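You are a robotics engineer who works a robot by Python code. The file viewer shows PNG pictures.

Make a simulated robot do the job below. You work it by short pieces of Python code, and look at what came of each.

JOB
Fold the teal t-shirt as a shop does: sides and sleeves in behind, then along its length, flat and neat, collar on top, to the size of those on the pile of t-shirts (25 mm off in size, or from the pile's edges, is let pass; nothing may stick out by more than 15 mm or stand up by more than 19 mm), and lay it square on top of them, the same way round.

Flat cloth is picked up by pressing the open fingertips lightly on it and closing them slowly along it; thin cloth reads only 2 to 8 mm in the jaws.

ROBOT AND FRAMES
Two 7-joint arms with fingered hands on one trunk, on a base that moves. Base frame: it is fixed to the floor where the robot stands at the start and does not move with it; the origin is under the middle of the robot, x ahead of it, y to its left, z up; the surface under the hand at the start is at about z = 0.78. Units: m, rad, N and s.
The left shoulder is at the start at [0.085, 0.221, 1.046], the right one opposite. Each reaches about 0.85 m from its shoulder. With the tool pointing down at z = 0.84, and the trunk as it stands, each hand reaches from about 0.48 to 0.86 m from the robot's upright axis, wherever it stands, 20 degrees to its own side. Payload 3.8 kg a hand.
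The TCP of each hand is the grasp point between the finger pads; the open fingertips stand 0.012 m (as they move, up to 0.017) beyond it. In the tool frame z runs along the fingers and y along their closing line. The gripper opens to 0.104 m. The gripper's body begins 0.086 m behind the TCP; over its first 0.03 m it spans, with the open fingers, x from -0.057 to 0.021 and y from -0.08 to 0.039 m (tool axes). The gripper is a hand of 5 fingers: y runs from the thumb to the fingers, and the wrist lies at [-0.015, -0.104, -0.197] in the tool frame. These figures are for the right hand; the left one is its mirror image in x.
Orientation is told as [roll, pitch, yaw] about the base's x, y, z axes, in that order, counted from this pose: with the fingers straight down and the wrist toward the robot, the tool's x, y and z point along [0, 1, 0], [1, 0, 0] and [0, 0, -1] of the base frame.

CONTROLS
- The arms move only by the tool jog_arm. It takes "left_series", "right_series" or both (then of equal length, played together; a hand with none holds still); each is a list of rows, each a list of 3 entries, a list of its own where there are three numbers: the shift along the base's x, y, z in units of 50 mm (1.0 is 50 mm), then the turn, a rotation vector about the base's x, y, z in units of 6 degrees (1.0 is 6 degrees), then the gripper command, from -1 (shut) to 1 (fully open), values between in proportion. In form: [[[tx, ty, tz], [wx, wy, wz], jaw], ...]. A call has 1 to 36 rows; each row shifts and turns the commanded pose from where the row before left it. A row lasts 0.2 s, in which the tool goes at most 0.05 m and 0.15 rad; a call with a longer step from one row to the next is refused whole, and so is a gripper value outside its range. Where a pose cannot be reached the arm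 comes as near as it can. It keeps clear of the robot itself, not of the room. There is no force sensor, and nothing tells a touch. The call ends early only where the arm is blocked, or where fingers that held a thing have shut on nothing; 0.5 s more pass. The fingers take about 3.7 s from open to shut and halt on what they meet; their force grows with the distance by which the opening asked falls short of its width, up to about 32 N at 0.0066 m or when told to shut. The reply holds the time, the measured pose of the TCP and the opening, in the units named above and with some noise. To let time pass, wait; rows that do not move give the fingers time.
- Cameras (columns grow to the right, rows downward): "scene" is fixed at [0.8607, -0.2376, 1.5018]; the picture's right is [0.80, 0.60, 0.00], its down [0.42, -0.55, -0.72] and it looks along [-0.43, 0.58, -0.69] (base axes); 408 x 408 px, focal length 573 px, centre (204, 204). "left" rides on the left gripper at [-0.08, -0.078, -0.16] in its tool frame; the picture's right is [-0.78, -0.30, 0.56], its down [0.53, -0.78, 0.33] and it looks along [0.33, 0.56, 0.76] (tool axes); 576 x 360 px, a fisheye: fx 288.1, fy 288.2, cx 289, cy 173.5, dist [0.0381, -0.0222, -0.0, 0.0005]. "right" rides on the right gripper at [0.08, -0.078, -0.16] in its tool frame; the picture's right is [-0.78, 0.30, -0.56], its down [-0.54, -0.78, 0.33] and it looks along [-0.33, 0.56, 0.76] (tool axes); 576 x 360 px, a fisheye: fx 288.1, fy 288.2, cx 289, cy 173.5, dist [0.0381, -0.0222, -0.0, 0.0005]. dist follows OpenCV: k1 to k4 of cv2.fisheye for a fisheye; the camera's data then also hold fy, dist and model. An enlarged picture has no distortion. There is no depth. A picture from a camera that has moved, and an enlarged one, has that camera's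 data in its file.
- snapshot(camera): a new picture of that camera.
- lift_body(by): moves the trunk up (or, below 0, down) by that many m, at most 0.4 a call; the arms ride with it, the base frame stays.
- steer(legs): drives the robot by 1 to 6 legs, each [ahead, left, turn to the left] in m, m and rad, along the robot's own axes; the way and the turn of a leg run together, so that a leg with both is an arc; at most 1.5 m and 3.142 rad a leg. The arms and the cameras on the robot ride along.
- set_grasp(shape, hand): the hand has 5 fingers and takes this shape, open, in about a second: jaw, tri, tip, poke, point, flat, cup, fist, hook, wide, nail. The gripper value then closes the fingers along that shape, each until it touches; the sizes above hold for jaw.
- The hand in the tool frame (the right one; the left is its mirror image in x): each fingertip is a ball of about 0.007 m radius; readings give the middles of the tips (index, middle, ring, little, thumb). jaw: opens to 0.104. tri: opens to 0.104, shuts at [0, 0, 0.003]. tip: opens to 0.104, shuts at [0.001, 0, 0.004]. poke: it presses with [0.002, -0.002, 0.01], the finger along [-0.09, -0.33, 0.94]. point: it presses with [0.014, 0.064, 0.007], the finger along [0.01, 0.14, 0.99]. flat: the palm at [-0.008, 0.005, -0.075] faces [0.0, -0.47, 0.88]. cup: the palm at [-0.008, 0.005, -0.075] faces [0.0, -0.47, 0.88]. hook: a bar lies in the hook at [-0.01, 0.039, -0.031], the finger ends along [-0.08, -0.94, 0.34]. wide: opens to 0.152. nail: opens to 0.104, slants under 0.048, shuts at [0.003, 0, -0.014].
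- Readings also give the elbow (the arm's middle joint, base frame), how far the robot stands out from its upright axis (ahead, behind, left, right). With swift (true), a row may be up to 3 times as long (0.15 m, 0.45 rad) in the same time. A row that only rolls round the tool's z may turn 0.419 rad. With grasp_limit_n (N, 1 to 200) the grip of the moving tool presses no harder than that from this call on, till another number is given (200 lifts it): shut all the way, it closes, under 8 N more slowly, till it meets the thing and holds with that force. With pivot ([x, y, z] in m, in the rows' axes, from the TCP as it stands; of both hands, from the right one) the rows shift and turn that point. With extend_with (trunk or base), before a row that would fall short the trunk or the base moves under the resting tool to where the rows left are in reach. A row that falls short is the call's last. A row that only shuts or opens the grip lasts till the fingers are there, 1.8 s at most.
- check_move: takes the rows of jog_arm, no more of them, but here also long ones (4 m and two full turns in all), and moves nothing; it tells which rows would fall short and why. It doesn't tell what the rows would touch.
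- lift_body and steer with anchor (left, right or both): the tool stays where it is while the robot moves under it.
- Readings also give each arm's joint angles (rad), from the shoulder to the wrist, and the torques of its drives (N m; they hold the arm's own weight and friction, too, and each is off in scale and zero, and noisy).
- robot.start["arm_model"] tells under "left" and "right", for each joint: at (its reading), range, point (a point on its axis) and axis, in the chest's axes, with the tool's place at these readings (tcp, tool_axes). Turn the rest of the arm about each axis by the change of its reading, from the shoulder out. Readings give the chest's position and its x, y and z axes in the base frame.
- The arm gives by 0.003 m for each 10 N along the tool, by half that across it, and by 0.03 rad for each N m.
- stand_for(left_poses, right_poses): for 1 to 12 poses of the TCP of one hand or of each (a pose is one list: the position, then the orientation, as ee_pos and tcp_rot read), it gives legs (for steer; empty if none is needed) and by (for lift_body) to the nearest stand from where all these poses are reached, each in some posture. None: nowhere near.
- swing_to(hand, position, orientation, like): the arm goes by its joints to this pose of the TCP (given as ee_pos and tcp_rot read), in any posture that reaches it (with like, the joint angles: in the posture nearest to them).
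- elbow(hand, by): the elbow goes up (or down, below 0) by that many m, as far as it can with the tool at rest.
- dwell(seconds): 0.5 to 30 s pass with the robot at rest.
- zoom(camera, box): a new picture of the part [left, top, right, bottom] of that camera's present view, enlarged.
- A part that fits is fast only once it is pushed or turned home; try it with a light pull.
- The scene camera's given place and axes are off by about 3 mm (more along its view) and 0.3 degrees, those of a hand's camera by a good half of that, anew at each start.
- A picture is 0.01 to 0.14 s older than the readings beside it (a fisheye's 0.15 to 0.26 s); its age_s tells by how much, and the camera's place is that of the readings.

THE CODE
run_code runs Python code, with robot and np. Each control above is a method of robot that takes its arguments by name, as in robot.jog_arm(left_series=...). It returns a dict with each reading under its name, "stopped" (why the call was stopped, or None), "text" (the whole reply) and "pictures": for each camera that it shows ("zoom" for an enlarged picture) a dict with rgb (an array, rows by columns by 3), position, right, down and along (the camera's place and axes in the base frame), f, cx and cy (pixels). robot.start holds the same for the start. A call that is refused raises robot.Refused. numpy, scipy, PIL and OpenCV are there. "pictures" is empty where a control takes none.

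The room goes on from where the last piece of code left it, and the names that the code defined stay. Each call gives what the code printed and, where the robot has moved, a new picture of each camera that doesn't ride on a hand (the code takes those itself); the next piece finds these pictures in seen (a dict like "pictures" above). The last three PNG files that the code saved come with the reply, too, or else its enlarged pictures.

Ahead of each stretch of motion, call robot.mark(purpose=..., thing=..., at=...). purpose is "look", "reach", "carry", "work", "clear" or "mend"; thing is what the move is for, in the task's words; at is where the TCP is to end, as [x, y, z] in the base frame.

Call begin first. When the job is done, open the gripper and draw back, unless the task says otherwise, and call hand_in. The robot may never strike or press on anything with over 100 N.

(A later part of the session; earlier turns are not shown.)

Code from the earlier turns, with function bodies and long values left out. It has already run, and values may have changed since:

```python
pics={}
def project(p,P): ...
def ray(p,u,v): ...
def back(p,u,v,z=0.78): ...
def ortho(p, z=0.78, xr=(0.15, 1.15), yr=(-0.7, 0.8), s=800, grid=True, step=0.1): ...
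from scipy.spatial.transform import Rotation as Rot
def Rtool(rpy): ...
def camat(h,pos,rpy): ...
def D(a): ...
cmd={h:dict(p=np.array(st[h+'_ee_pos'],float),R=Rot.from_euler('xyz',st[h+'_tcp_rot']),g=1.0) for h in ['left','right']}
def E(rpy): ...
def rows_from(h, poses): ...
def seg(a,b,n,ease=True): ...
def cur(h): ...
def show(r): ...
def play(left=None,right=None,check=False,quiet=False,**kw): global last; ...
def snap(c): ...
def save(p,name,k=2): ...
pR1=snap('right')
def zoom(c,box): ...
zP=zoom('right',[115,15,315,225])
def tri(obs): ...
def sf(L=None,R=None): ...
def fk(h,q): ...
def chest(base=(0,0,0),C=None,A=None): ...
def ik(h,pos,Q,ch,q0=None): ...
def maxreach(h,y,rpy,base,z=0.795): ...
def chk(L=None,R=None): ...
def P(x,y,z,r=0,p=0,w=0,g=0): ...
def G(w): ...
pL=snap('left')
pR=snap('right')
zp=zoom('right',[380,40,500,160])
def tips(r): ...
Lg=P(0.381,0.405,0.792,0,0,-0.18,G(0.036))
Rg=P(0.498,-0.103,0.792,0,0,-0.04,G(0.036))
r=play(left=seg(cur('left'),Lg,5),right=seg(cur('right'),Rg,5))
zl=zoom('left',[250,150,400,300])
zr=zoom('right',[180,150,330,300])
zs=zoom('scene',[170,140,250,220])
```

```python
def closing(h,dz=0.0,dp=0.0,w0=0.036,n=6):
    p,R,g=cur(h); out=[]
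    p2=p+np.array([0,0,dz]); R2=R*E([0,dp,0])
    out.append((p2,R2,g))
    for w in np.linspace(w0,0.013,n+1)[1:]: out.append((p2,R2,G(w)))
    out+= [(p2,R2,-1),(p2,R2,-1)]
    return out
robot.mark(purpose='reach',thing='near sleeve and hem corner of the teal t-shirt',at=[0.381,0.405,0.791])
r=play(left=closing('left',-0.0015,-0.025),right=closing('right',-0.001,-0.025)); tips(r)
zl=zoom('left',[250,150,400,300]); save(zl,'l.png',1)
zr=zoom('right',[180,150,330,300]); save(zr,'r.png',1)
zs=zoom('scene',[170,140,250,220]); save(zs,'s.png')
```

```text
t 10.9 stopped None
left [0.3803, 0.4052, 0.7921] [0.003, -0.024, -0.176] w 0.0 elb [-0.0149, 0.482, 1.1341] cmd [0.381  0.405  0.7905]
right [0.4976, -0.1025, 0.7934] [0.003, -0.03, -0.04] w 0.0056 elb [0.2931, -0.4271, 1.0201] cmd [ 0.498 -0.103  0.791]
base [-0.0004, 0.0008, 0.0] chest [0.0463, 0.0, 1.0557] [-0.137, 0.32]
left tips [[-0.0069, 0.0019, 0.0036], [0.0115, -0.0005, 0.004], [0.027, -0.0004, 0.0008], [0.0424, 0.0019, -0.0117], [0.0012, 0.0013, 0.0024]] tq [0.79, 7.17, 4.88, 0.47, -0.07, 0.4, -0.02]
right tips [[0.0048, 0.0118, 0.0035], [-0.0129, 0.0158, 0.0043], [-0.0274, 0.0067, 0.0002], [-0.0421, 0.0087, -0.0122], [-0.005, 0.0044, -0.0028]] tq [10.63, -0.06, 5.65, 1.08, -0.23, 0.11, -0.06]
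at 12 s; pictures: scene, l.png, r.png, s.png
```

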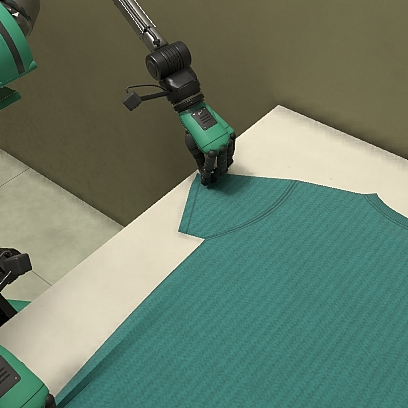

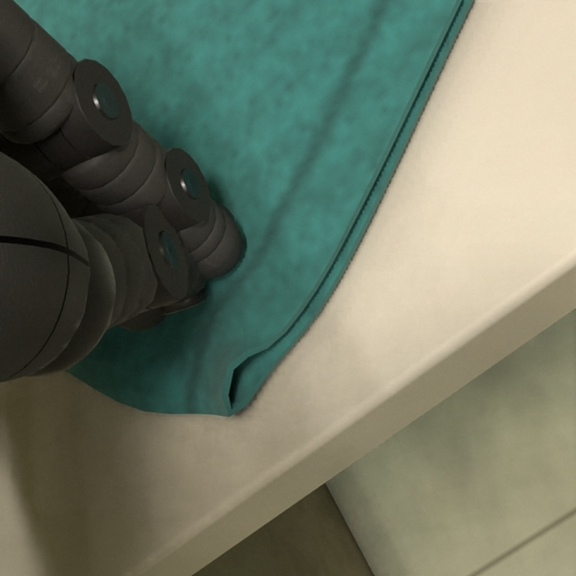

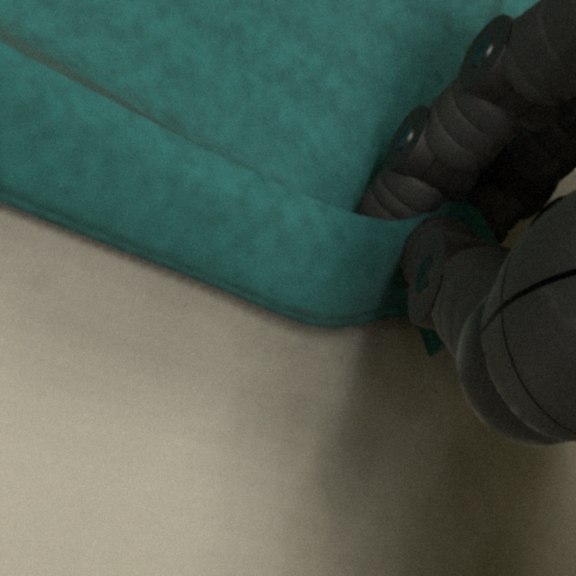

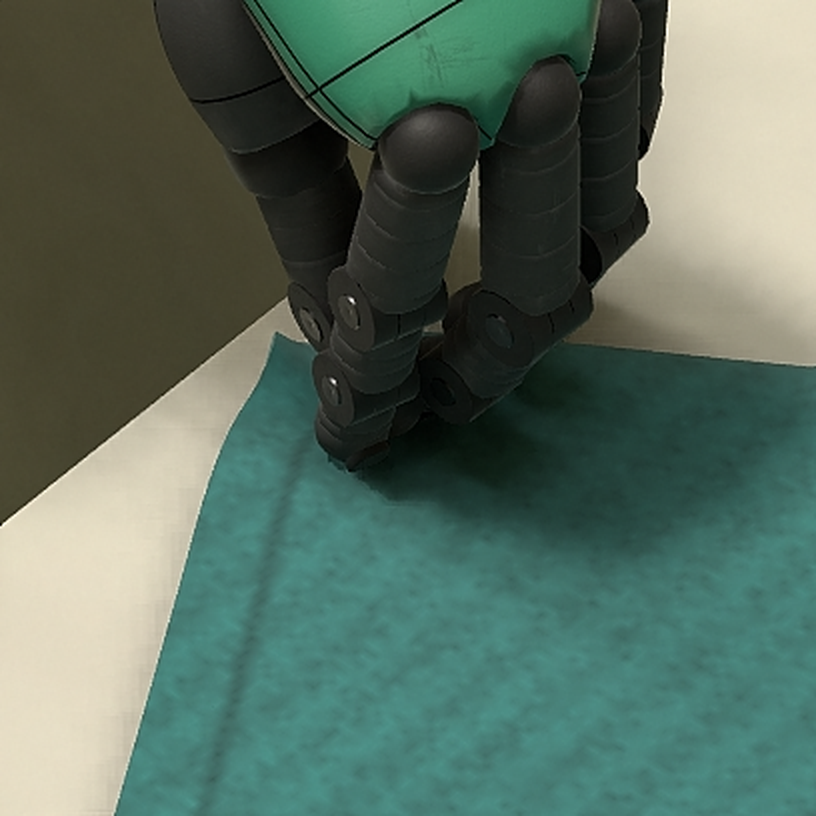

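```python
print(back(zl,232,415,0.783), back(zs,276/2,335/2,0.79))
pL=snap('left'); ortho(pL,z=0.783,xr=(0.28,0.62),yr=(0.2,0.6),s=2500,step=0.02).save('l.png')
zl2=zoom('left',[260,190,340,270]); save(zl2,'l2.png',2)
zr2=zoom('right',[240,180,340,280]); save(zr2,'r.png',2)
```

```text
[0.35307487 0.41058228 0.783     ] [0.3511656  0.41815614 0.79      ]
at 15 s; pictures: l.png, l2.png, r.png
```

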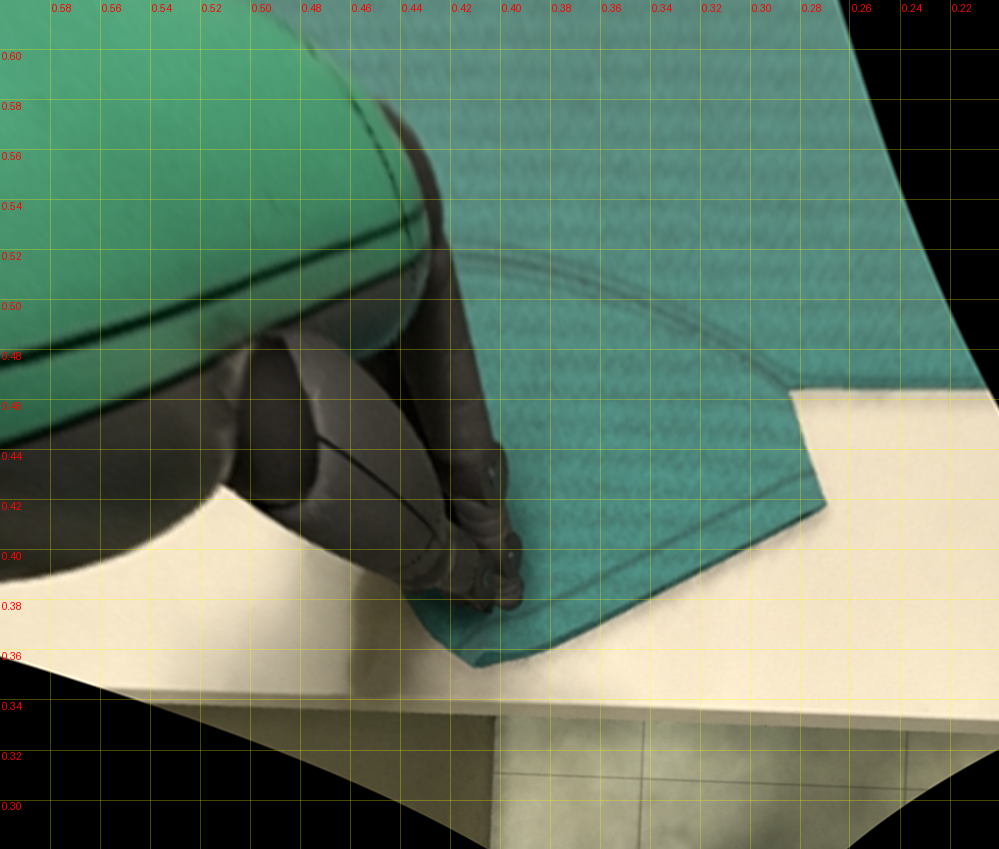

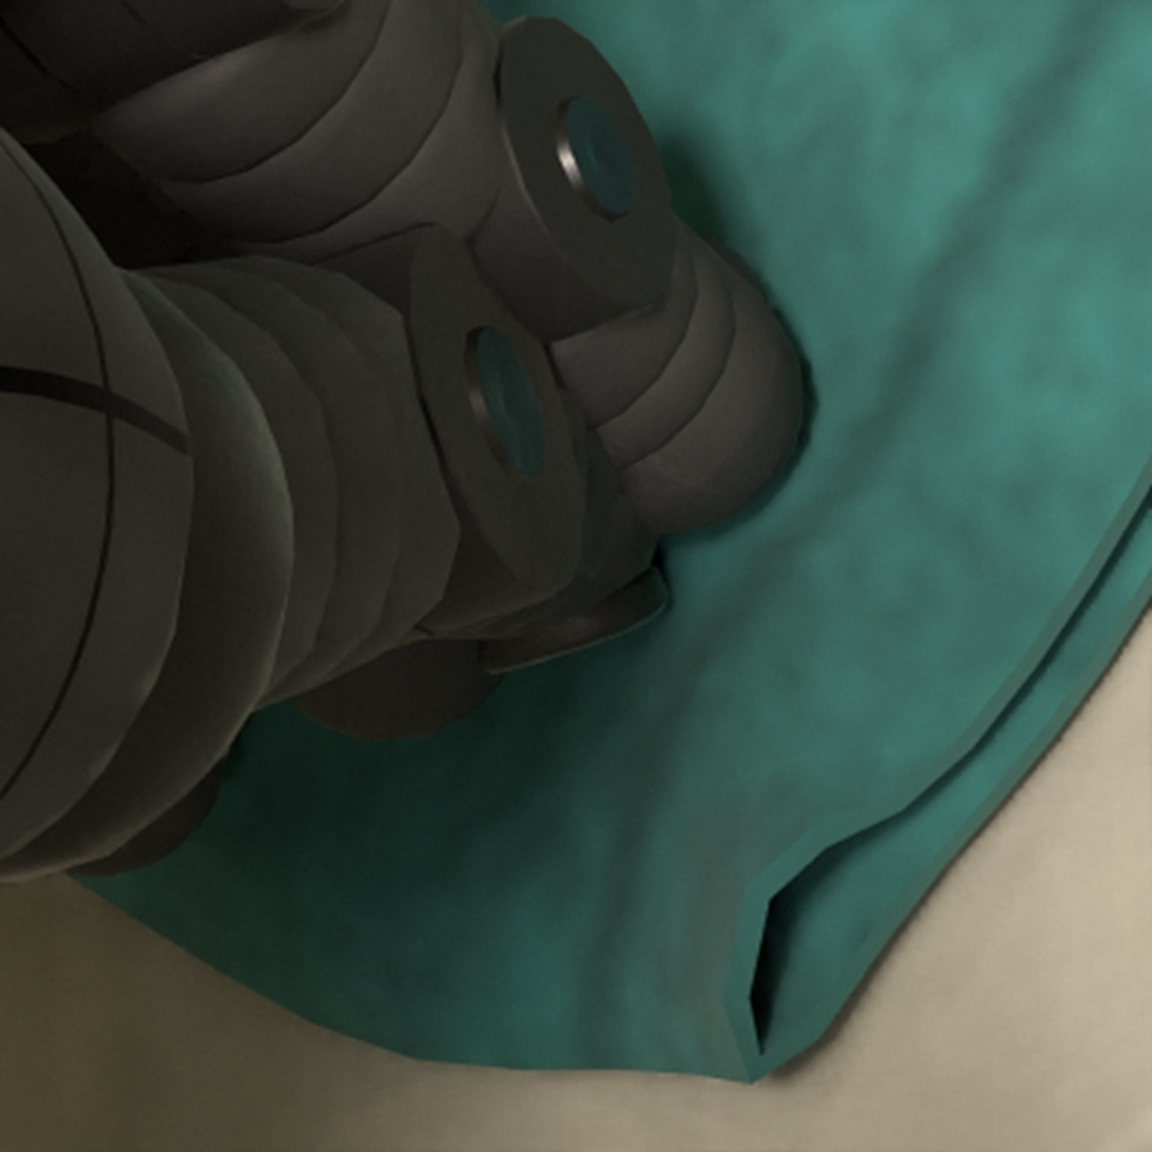

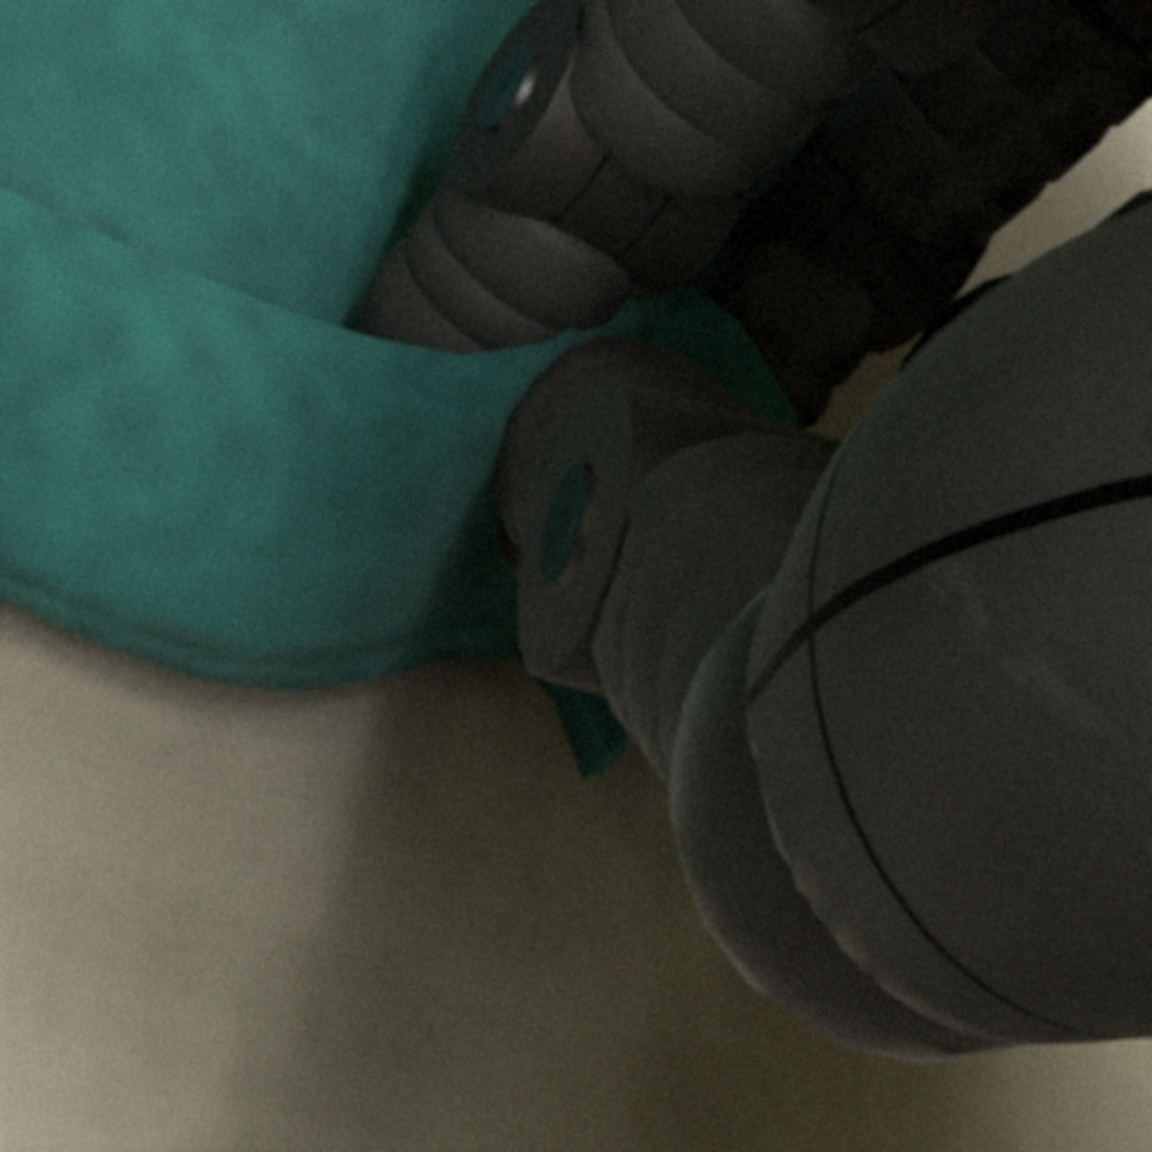

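```python
robot.mark(purpose='mend',thing='near sleeve of the teal t-shirt (missed pinch)',at=[0.397,0.402,0.789])
a=P(0.383,0.405,0.803,0,-0.025,-0.18,G(0.015)); b=P(0.397,0.402,0.803,0,-0.03,-0.18,G(0.056)); c=P(0.397,0.402,0.7885,0,-0.03,-0.18,G(0.056))
r=play(left=seg(cur('left'),a,2)+seg(a,b,7,False)+[b]+seg(b,c,3)); tips(r)
zl=zoom('left',[250,150,400,300]); save(zl,'l.png',1)
zs=zoom('scene',[170,140,250,220]); save(zs,'s.png')
```

```text
t 17.6 stopped None
left [0.3967, 0.4016, 0.7921] [-0.002, -0.028, -0.176] w 0.054 elb [-0.0009, 0.49, 1.127] cmd [0.397  0.402  0.7885]
right [0.4975, -0.1026, 0.7934] [0.005, -0.03, -0.04] w 0.0056 elb [0.2931, -0.4271, 1.0201] cmd [ 0.498 -0.103  0.791]
base [-0.0003, 0.0008, 0.0] chest [0.0458, -0.0004, 1.0559] [-0.137, 0.32]
left tips [[-0.0062, 0.0338, 0.0042], [0.0115, 0.0344, 0.0042], [0.027, 0.035, -0.0004], [0.0435, 0.038, -0.0122], [0.0003, -0.0359, 0.0026]] tq [-0.43, 5.73, 3.76, -0.18, -0.16, 0.22, -0.03]
right tips [[0.0048, 0.0118, 0.0035], [-0.0129, 0.0158, 0.0043], [-0.0274, 0.0067, 0.0002], [-0.0421, 0.0087, -0.0122], [-0.005, 0.0044, -0.0028]] tq [10.33, -0.08, 5.42, 0.75, -0.17, 0.23, -0.1]
at 18 s; pictures: scene, l.png, s.png
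```

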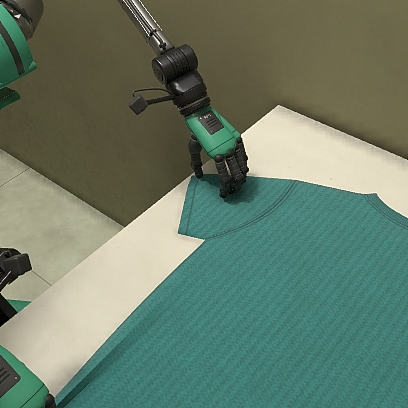

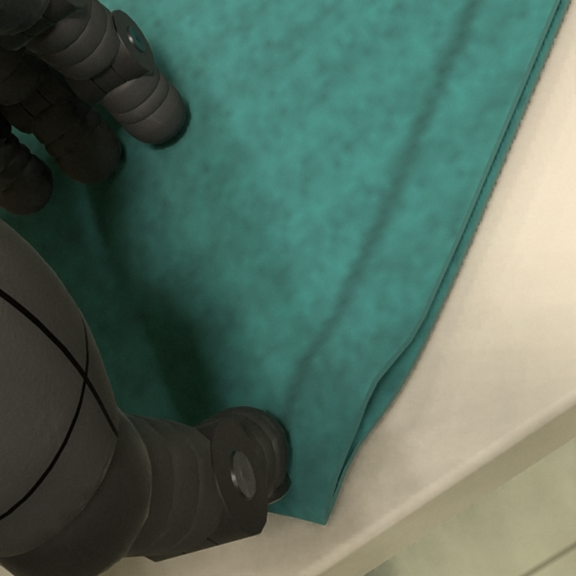

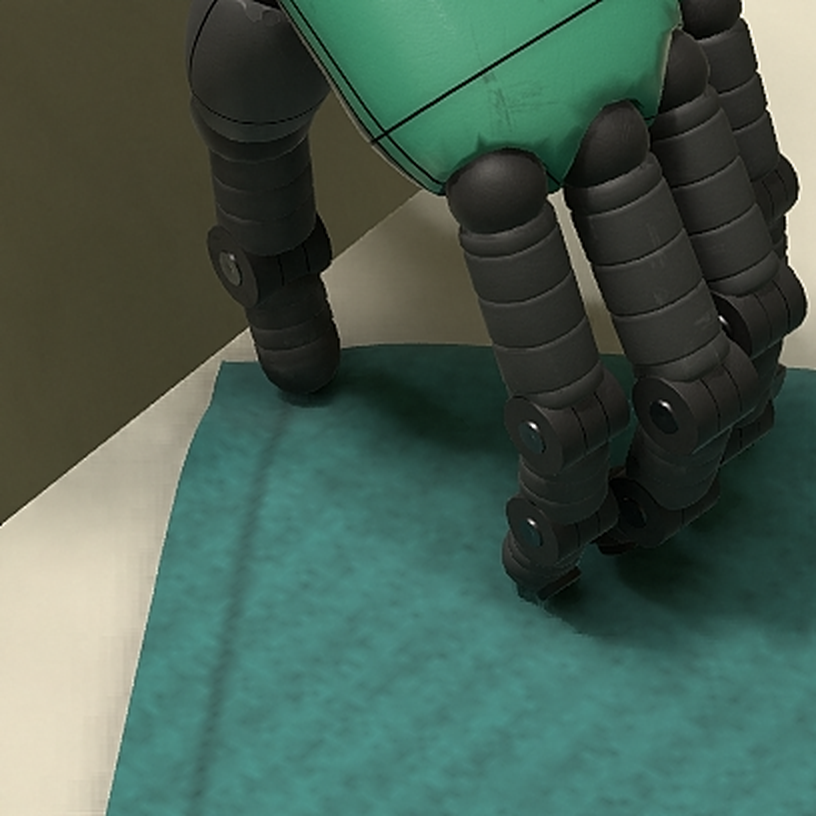

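```python
p,R,g=cur('left'); R2=E([0,-0.06,-0.18])
rows=[(p,R2,g)]+[(p,R2,G(w)) for w in np.linspace(0.056,0.024,8)[1:]]
r=play(left=rows); tips(r)
zl=zoom('left',[250,150,400,300]); save(zl,'l.png',1)
zs=zoom('scene',[170,140,250,220]); save(zs,'s.png')
```

```text
time_s: 21.8
left_ee_pos: [0.3986, 0.4015, 0.794]
left_tcp_rot: [0.0, -0.061, -0.176]
left_grip_width: 0.0588
left_shape: jaw
left_fingertips: [[-0.0057, 0.0322, 0.0041], [0.0109, 0.0323, 0.0036], [0.0273, 0.0328, -0.0002], [0.0433, 0.0356, -0.0123], [-0.0001, -0.0416, 0.0033]]
left_joint angles: [1.159, 2.101, -1.29, 2.33, 1.44, -0.414, 0.215]
left_joint torques: [1.6, 7.58, 4.87, 0.26, -0.17, 0.73, -0.01]
left_elbow: [-0.0051, 0.4869, 1.1291]
right_ee_pos: [0.4982, -0.1018, 0.7942]
right_tcp_rot: [0.003, -0.03, -0.04]
right_grip_width: 0.0056
right_shape: jaw
right_fingertips: [[0.0048, 0.0118, 0.0035], [-0.0129, 0.0158, 0.0043], [-0.0274, 0.0067, 0.0002], [-0.0421, 0.0087, -0.0122], [-0.005, 0.0044, -0.0028]]
right_joint angles: [1.733, 0.878, -1.649, 2.239, -2.402, 1.401, -1.642]
right_joint torques: [12.04, -0.07, 7.23, 1.11, -0.63, -0.2, -0.01]
right_elbow: [0.2931, -0.4271, 1.0201]
left joints allow a turn about the tool's z of: [0.0, 0.0]
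trunk travel left (down, up): [-0.136, 0.321]
robot x, y, heading: [-0.0003, 0.0008, 0.0]
stands out: [0.55, 0.32, 0.55, 0.48]
chest position: [0.0471, -0.0002, 1.0552]
chest axes: [[0.9641, 0.0, -0.2654], [0.0001, 1.0, 0.0001], [0.2654, -0.0001, 0.9641]]
stopped in row 2 (left hand): the held thing left the tool; the commanded pose is now the measured one
t 21.8 stopped stopped in row 2 (left hand): the held thing left the tool; the commanded pose is now the measured one
left [0.3986, 0.4015, 0.794] [0.0, -0.061, -0.176] w 0.0588 elb [-0.0051, 0.4869, 1.1291] cmd [0.397  0.402  0.7885]
right [0.4982, -0.1018, 0.7942] [0.003, -0.03, -0.04] w 0.0056 elb [0.2931, -0.4271, 1.0201] cmd [ 0.498 -0.103  0.791]
base [-0.0003, 0.0008, 0.0] chest [0.0471, -0.0002, 1.0552] [-0.136, 0.321]
left tips [[-0.0057, 0.0322, 0.0041], [0.0109, 0.0323, 0.0036], [0.0273, 0.0328, -0.0002], [0.0433, 0.0356, -0.0123], [-0.0001, -0.0416, 0.0033]] tq [1.6, 7.58, 4.87, 0.26, -0.17, 0.73, -0.01]
right tips [[0.0048, 0.0118, 0.0035], [-0.0129, 0.0158, 0.0043], [-0.0274, 0.0067, 0.0002], [-0.0421, 0.0087, -0.0122], [-0.005, 0.0044, -0.0028]] tq [12.04, -0.07, 7.23, 1.11, -0.63, -0.2, -0.01]
at 22 s; pictures: scene, l.png, s.png
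```

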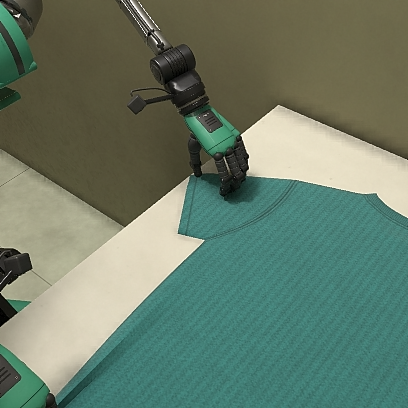

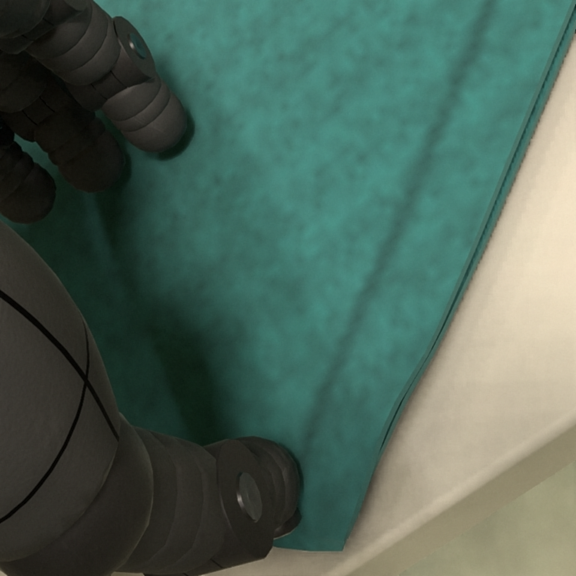

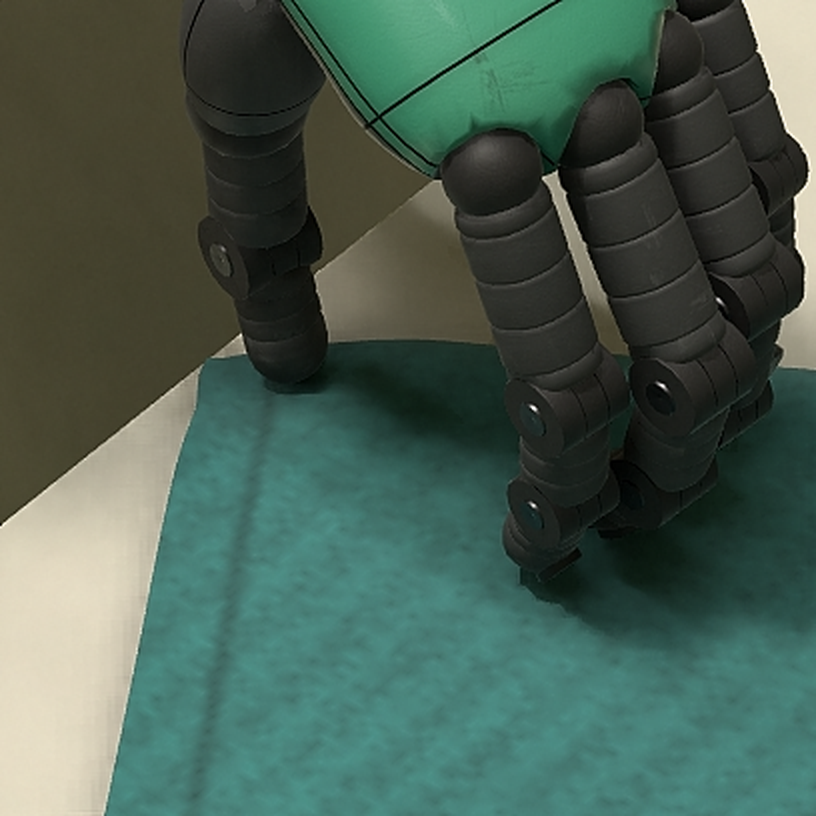

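```python
def sync(r,hs=('left','right')):
    for h in hs:
        cmd[h]['p']=np.array(r[h+'_ee_pos'],float); cmd[h]['R']=E(r[h+'_tcp_rot'])
_play=play
def play(left=None,right=None,**kw):
    r=_play(left=left,right=right,**kw)
    if isinstance(r,dict) and r['stopped'] and 'measured one' in r['stopped']: sync(r)
    return r
sync(r); cmd['left']['g']=G(0.056)
p=np.array([0.3986,0.4015,0.7915]); R2=E([0,-0.05,-0.18])
rows=[(p,R2,G(w)) for w in np.linspace(0.056,0.024,8)[1:]]
r=play(left=rows); tips(r)
zl=zoom('left',[250,150,400,300]); save(zl,'l.png',1)
zs=zoom('scene',[170,140,250,220]); save(zs,'s.png')
```

```text
t 25.1 stopped None
left [0.3982, 0.4016, 0.791] [0.0, -0.051, -0.176] w 0.0188 elb [-0.0028, 0.4882, 1.128] cmd [0.3986 0.4015 0.7915]
right [0.4983, -0.1018, 0.7942] [0.003, -0.03, -0.04] w 0.0056 elb [0.2931, -0.4271, 1.0201] cmd [ 0.4982 -0.1018  0.7942]
base [-0.0003, 0.0008, 0.0] chest [0.0469, -0.0001, 1.0554] [-0.136, 0.321]
left tips [[-0.0057, 0.0144, 0.0026], [0.011, 0.0151, 0.0028], [0.0275, 0.0122, 0.001], [0.043, 0.0139, -0.012], [0.0001, -0.0075, 0.0009]] tq [1.39, 7.76, 5.44, 0.03, -0.12, 0.6, 0.0]
right tips [[0.0048, 0.0118, 0.0035], [-0.0129, 0.0158, 0.0043], [-0.0274, 0.0067, 0.0002], [-0.0421, 0.0087, -0.0122], [-0.005, 0.0044, -0.0028]] tq [12.21, -0.55, 7.25, 1.36, -0.6, -0.09, 0.01]
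at 25 s; pictures: scene, l.png, s.png
```

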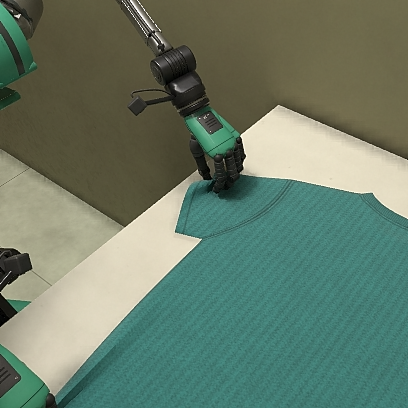

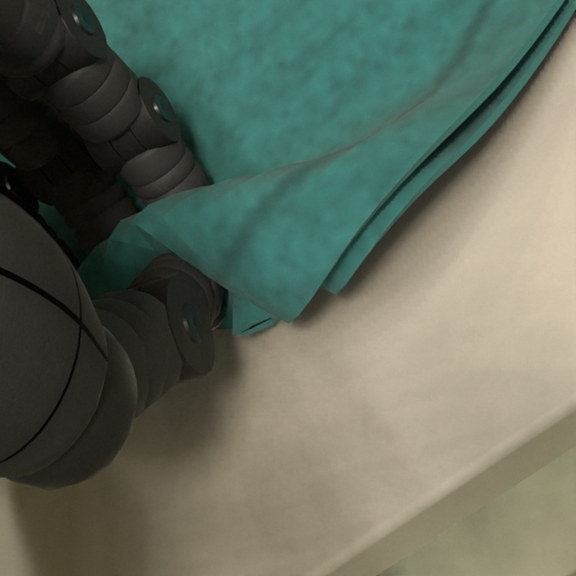

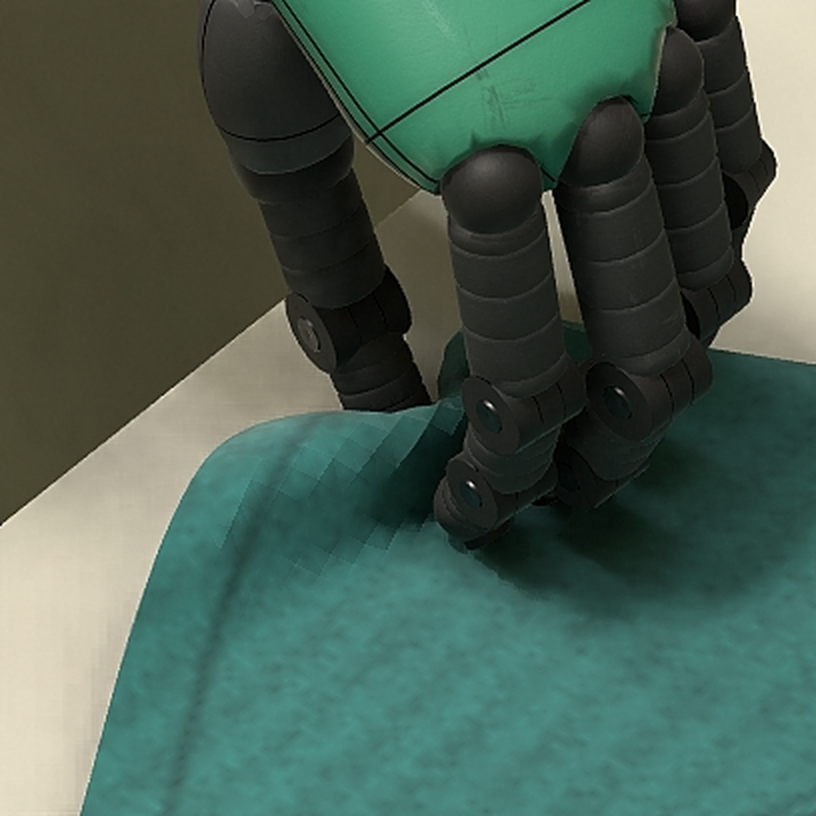

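```python
p,R,g=cur('left')
r=play(left=[(p,R,-1)]); tips(r)
if r['left_grip_width']>0.002:
    robot.mark(purpose='work',thing='teal t-shirt: draw it nearer',at=[0.235,0.405,0.815])
    L1=P(0.39,0.403,0.803,0,0,-0.18,-1); R1=P(0.49,-0.103,0.803,0,0.03,-0.04,-1)
    L2=P(0.235,0.405,0.815,-0.25,0.3,-0.2,-1); R2=P(0.332,-0.103,0.812,0,0.5,-0.04,-1)
    Ls=seg(cur('left'),L1,2)+seg(L1,L2,10); Rs=seg(cur('right'),R1,2)+seg(R1,R2,10)
    t=chk(Ls,Rs); print(t)
    if t.startswith('every'):
        r=play(left=Ls,right=Rs); tips(r)
pL=snap('left'); pR=snap('right'); save(pL,'l.png'); save(pR,'r.png')
pS=snap('scene'); save(pS,'s.png')
```

```text
t 26.3 stopped None
left [0.3982, 0.4014, 0.7912] [0.0, -0.051, -0.176] w 0.0088 elb [-0.0028, 0.4882, 1.128] cmd [0.3986 0.4015 0.7915]
right [0.4983, -0.1018, 0.7941] [0.003, -0.03, -0.04] w 0.0056 elb [0.2931, -0.4271, 1.0201] cmd [ 0.4982 -0.1018  0.7942]
base [-0.0003, 0.0008, 0.0] chest [0.0469, -0.0002, 1.0554] [-0.136, 0.321]
left tips [[-0.0064, 0.0133, 0.0026], [0.0108, 0.009, 0.0021], [0.0273, 0.009, 0.0006], [0.0433, 0.0096, -0.0122], [-0.0007, -0.0018, -0.0008]] tq [1.37, 7.35, 5.17, 0.02, -0.1, 0.48, -0.09]
right tips [[0.0048, 0.0118, 0.0035], [-0.0129, 0.0158, 0.0043], [-0.0274, 0.0067, 0.0002], [-0.0421, 0.0087, -0.0122], [-0.005, 0.0044, -0.0028]] tq [11.94, -0.22, 7.27, 1.42, -0.59, -0.11, -0.03]
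every row is in reach
t 29.3 stopped None
left [0.235, 0.405, 0.8139] [-0.251, 0.297, -0.204] w 0.0016 elb [-0.0929, 0.4247, 1.159] cmd [0.235 0.405 0.815]
right [0.3323, -0.1031, 0.8111] [0.0, 0.503, -0.04] w 0.0046 elb [0.2768, -0.4431, 1.03] cmd [ 0.332 -0.103  0.812]
base [-0.0004, 0.0008, 0.0] chest [0.047, -0.0001, 1.0559] [-0.136, 0.321]
left tips [[-0.0098, 0.0122, 0.0051], [0.0101, 0.0115, 0.0048], [0.0268, 0.0033, -0.0005], [0.0419, 0.0046, -0.0114], [-0.001, 0.0058, -0.0021]] tq [-2.47, 5.16, 5.31, -1.02, 0.26, 0.23, 0.05]
right tips [[0.0067, 0.009, 0.0039], [-0.0097, 0.0161, 0.0053], [-0.0274, 0.0067, 0.0002], [-0.0417, 0.0081, -0.0113], [-0.0041, 0.006, -0.0031]] tq [11.35, -0.88, 7.05, 0.94, -0.07, -0.02, -0.06]
at 30 s; pictures: scene, l.png, r.png, s.png
```

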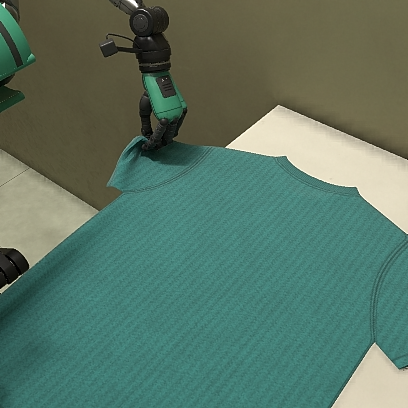

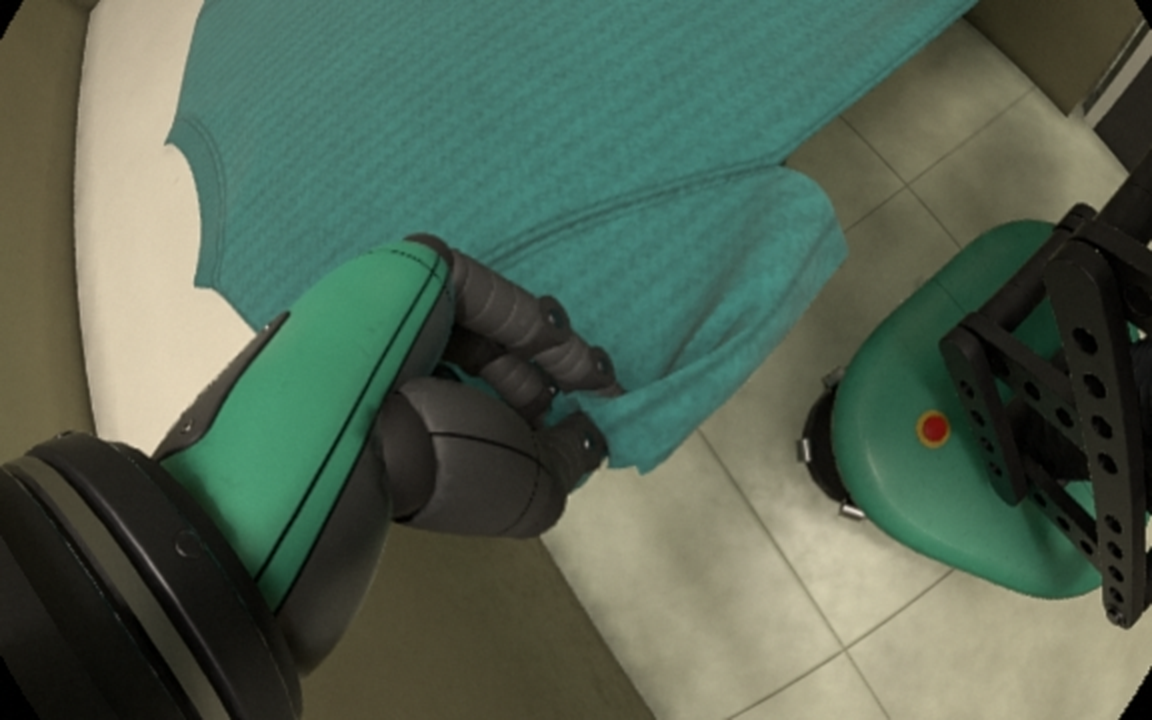

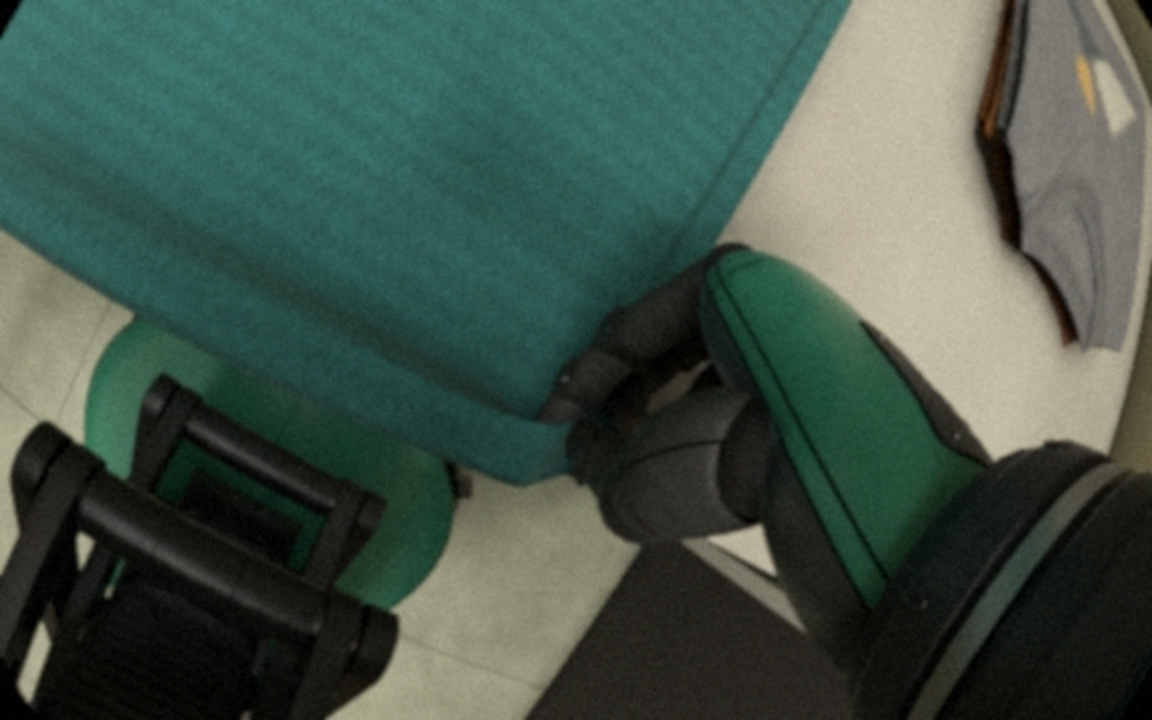

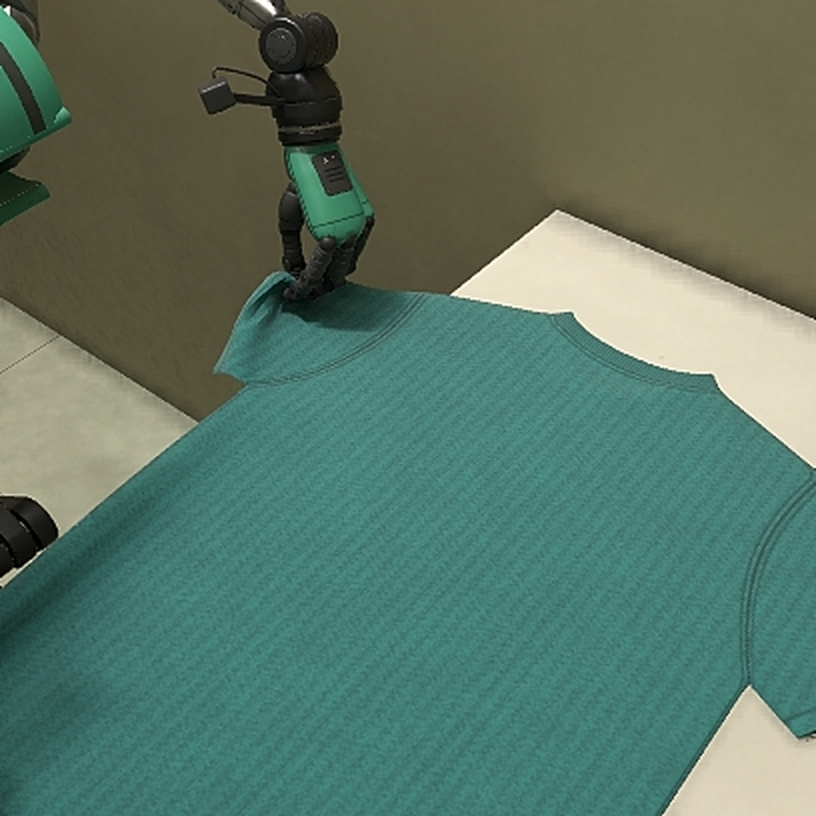

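```python
kw=dict(z=0.783,xr=(0.15,1.0),yr=(-0.3,0.7),s=1100,step=0.05)
ortho(pS,**kw).save('s.png'); ortho(pL,**kw).save('l.png'); ortho(pR,**kw).save('r.png')
for n,(u,v) in dict(colN=(571,312),colF=(713,374),armF=(750,684),slvF=(799,738)).items(): print(n,back(pS,u/2,v/2,0.783))
print('L colN',back(pL,195/2,286/2,0.783),'colF',back(pL,165/2,142/2,0.783))
print('S colN before',back(pics['scene'],762/2,386/2,0.783),'L before',back(pics['left'],523/2,424/2,0.783))
print(tri([(pS,571/2,312/2),(pL,195/2,286/2)]),tri([(pS,713/2,374/2),(pL,165/2,142/2)]))
```

```text
colN [0.4555972  0.57121095 0.783     ]
colF [0.60974407 0.57182414 0.783     ]
armF [0.78127981 0.28078779 0.783     ]
slvF [0.82726556 0.2608779  0.783     ]
L colN [0.45631732 0.55668346 0.783     ] colF [0.60663539 0.55245765 0.783     ]
S colN before [0.6534581  0.58391337 0.783     ] L before [0.65493792 0.56958748 0.783     ]
(array([0.4583, 0.5612, 0.7853]), [0.005, 0.005]) (array([0.6117, 0.559 , 0.7855]), [0.0067, 0.0067])
at 30 s; pictures: s.png, l.png, r.png
```

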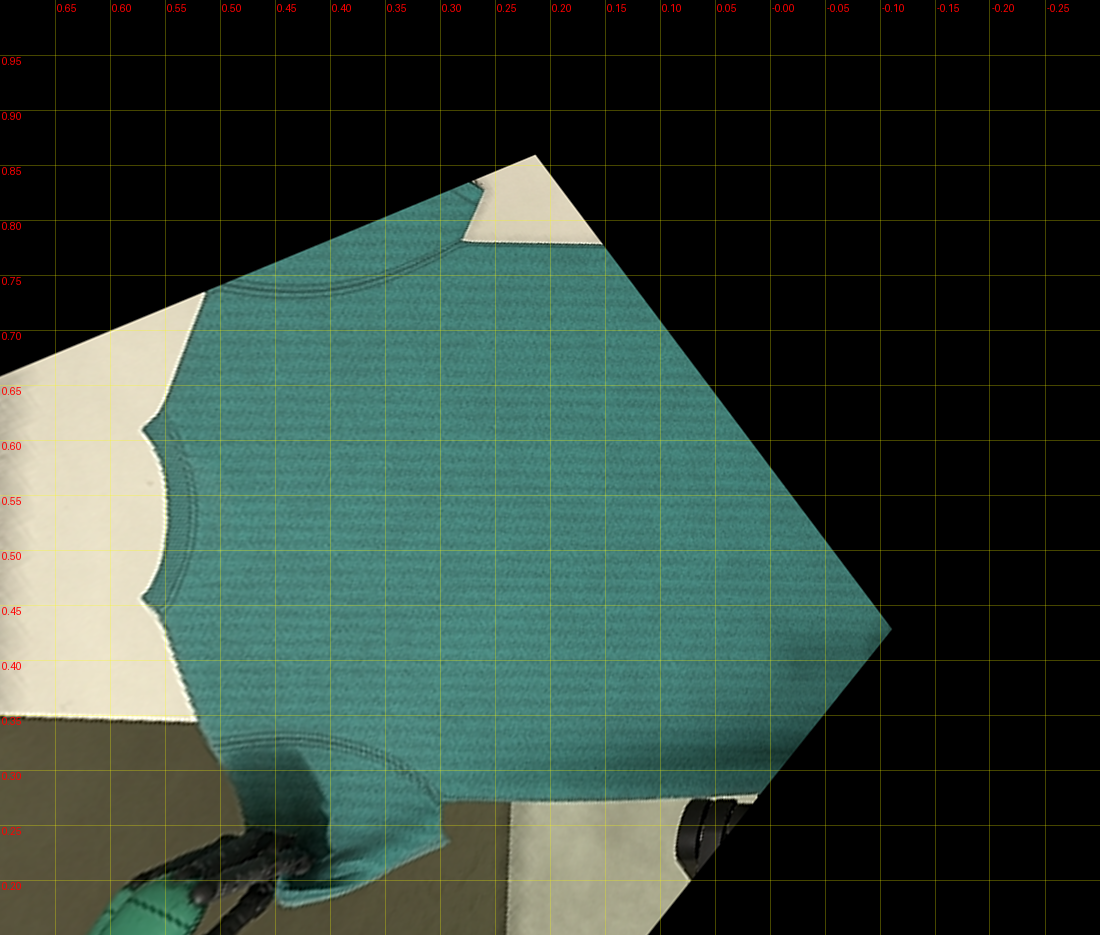

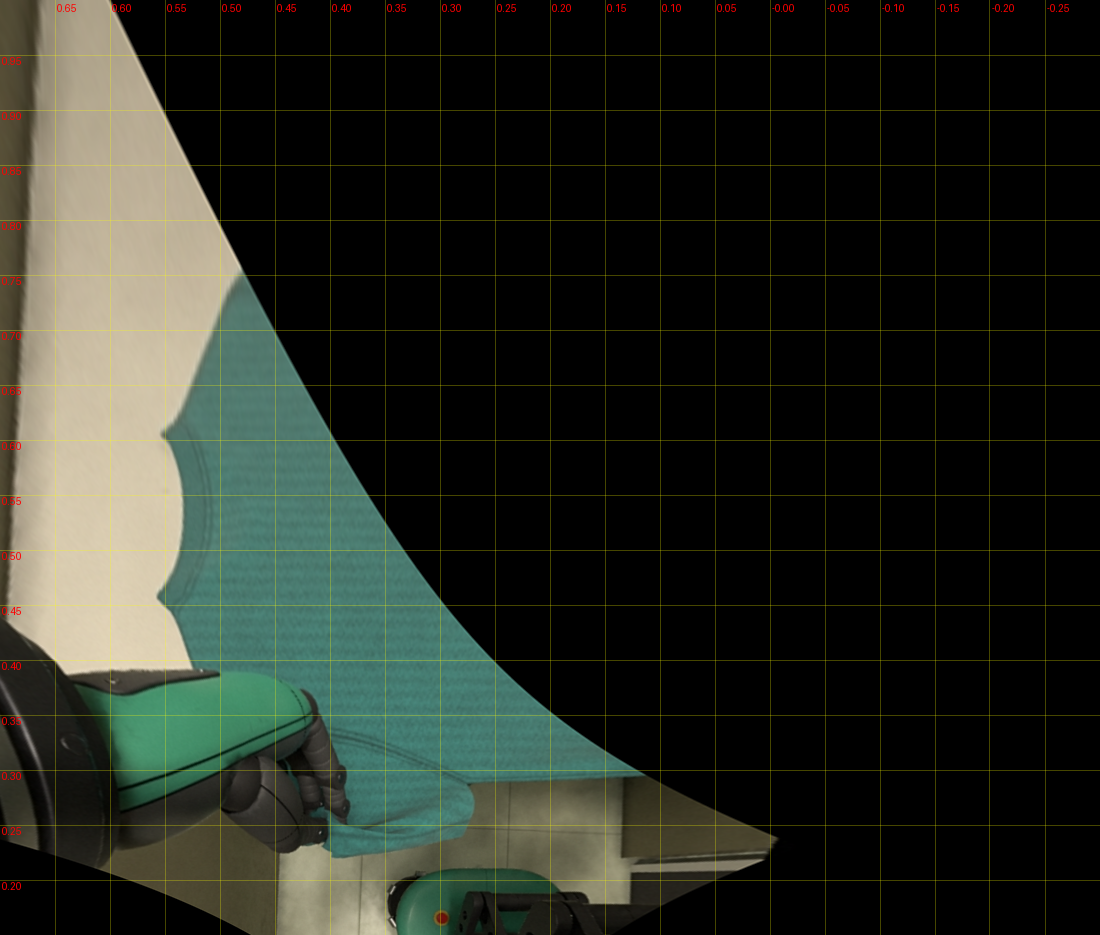

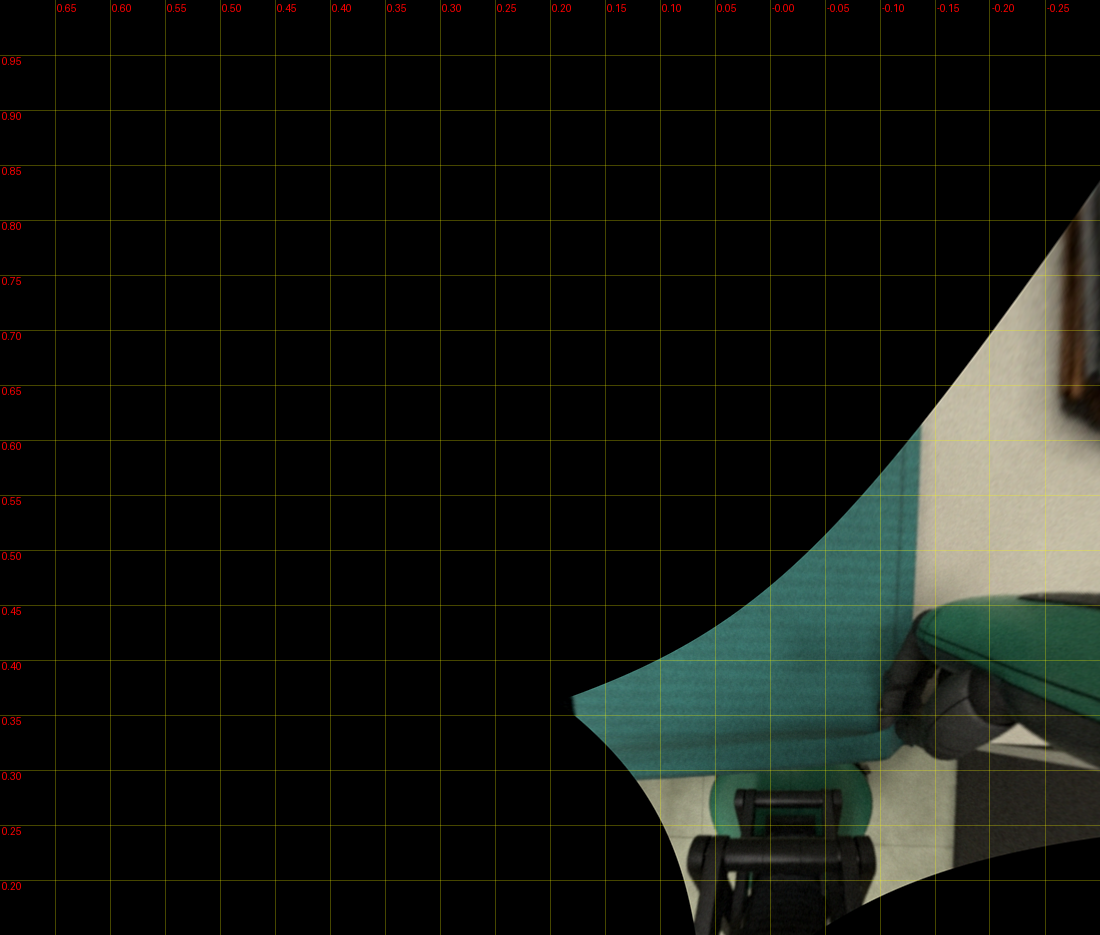

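```python
def arc(a,b,height,n,lead=1.0):
    out=[]; (p0,R_0,g0),(p1,R_1,g1)=a,b; rv=(R_1*R_0.inv()).as_rotvec()
    for i in range(1,n+1):
        t=i/n; t=0.6*t+0.4*(0.5-0.5*np.cos(np.pi*t)); s=0.5-0.5*np.cos(np.pi*t); s=lead*s+(1-lead)*t
        p=p0+(p1-p0)*s; p=p+np.array([0,0,height*np.sin(np.pi*t)])
        out.append((p,Rot.from_rotvec(rv*t)*R_0,g0+(g1-g0)*t))
    return out
L3=P(0.541,0.403,0.808,0,0.65,0.1,-1); R3=P(0.437,-0.104,0.807,0,0.7,-0.02,-1)
Ls=arc(cur('left'),L3,0.11,16,0.7); Rs=arc(cur('right'),R3,0.028,16,0.7)
t=chk(Ls,Rs); print(t)
if t.startswith('every'):
    robot.mark(purpose='work',thing='teal t-shirt: fold the near side and sleeve in',at=list(L3[0]))
    r=play(left=Ls,right=Rs); tips(r)
pL=snap('left'); pR=snap('right'); save(pL,'l.png'); save(pR,'r.png')
pS=snap('scene'); save(pS,'s.png')
```

```text
every row is in reach
t 36.5 stopped None
left [0.5411, 0.403, 0.807] [0.002, 0.646, 0.098] w 0.0016 elb [0.266, 0.4308, 1.1421] cmd [0.541 0.403 0.808]
right [0.4378, -0.104, 0.8064] [-0.002, 0.7, -0.026] w 0.0046 elb [0.3151, -0.4033, 1.0241] cmd [ 0.437 -0.104  0.807]
base [-0.0003, 0.0008, 0.0] chest [0.0472, -0.0001, 1.0554] [-0.136, 0.321]
left tips [[-0.0112, 0.012, 0.0056], [0.0101, 0.0115, 0.0048], [0.0268, 0.0033, -0.0005], [0.0419, 0.0046, -0.0114], [-0.001, 0.0058, -0.0021]] tq [13.37, 5.08, 4.71, -3.09, -0.24, 0.24, 0.05]
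right tips [[0.0067, 0.009, 0.0039], [-0.0097, 0.0161, 0.0053], [-0.0274, 0.0067, 0.0002], [-0.0417, 0.0081, -0.0113], [-0.0041, 0.006, -0.0031]] tq [14.46, -0.11, 8.1, 1.4, 0.05, -0.14, 0.02]
at 37 s; pictures: scene, l.png, r.png, s.png
```

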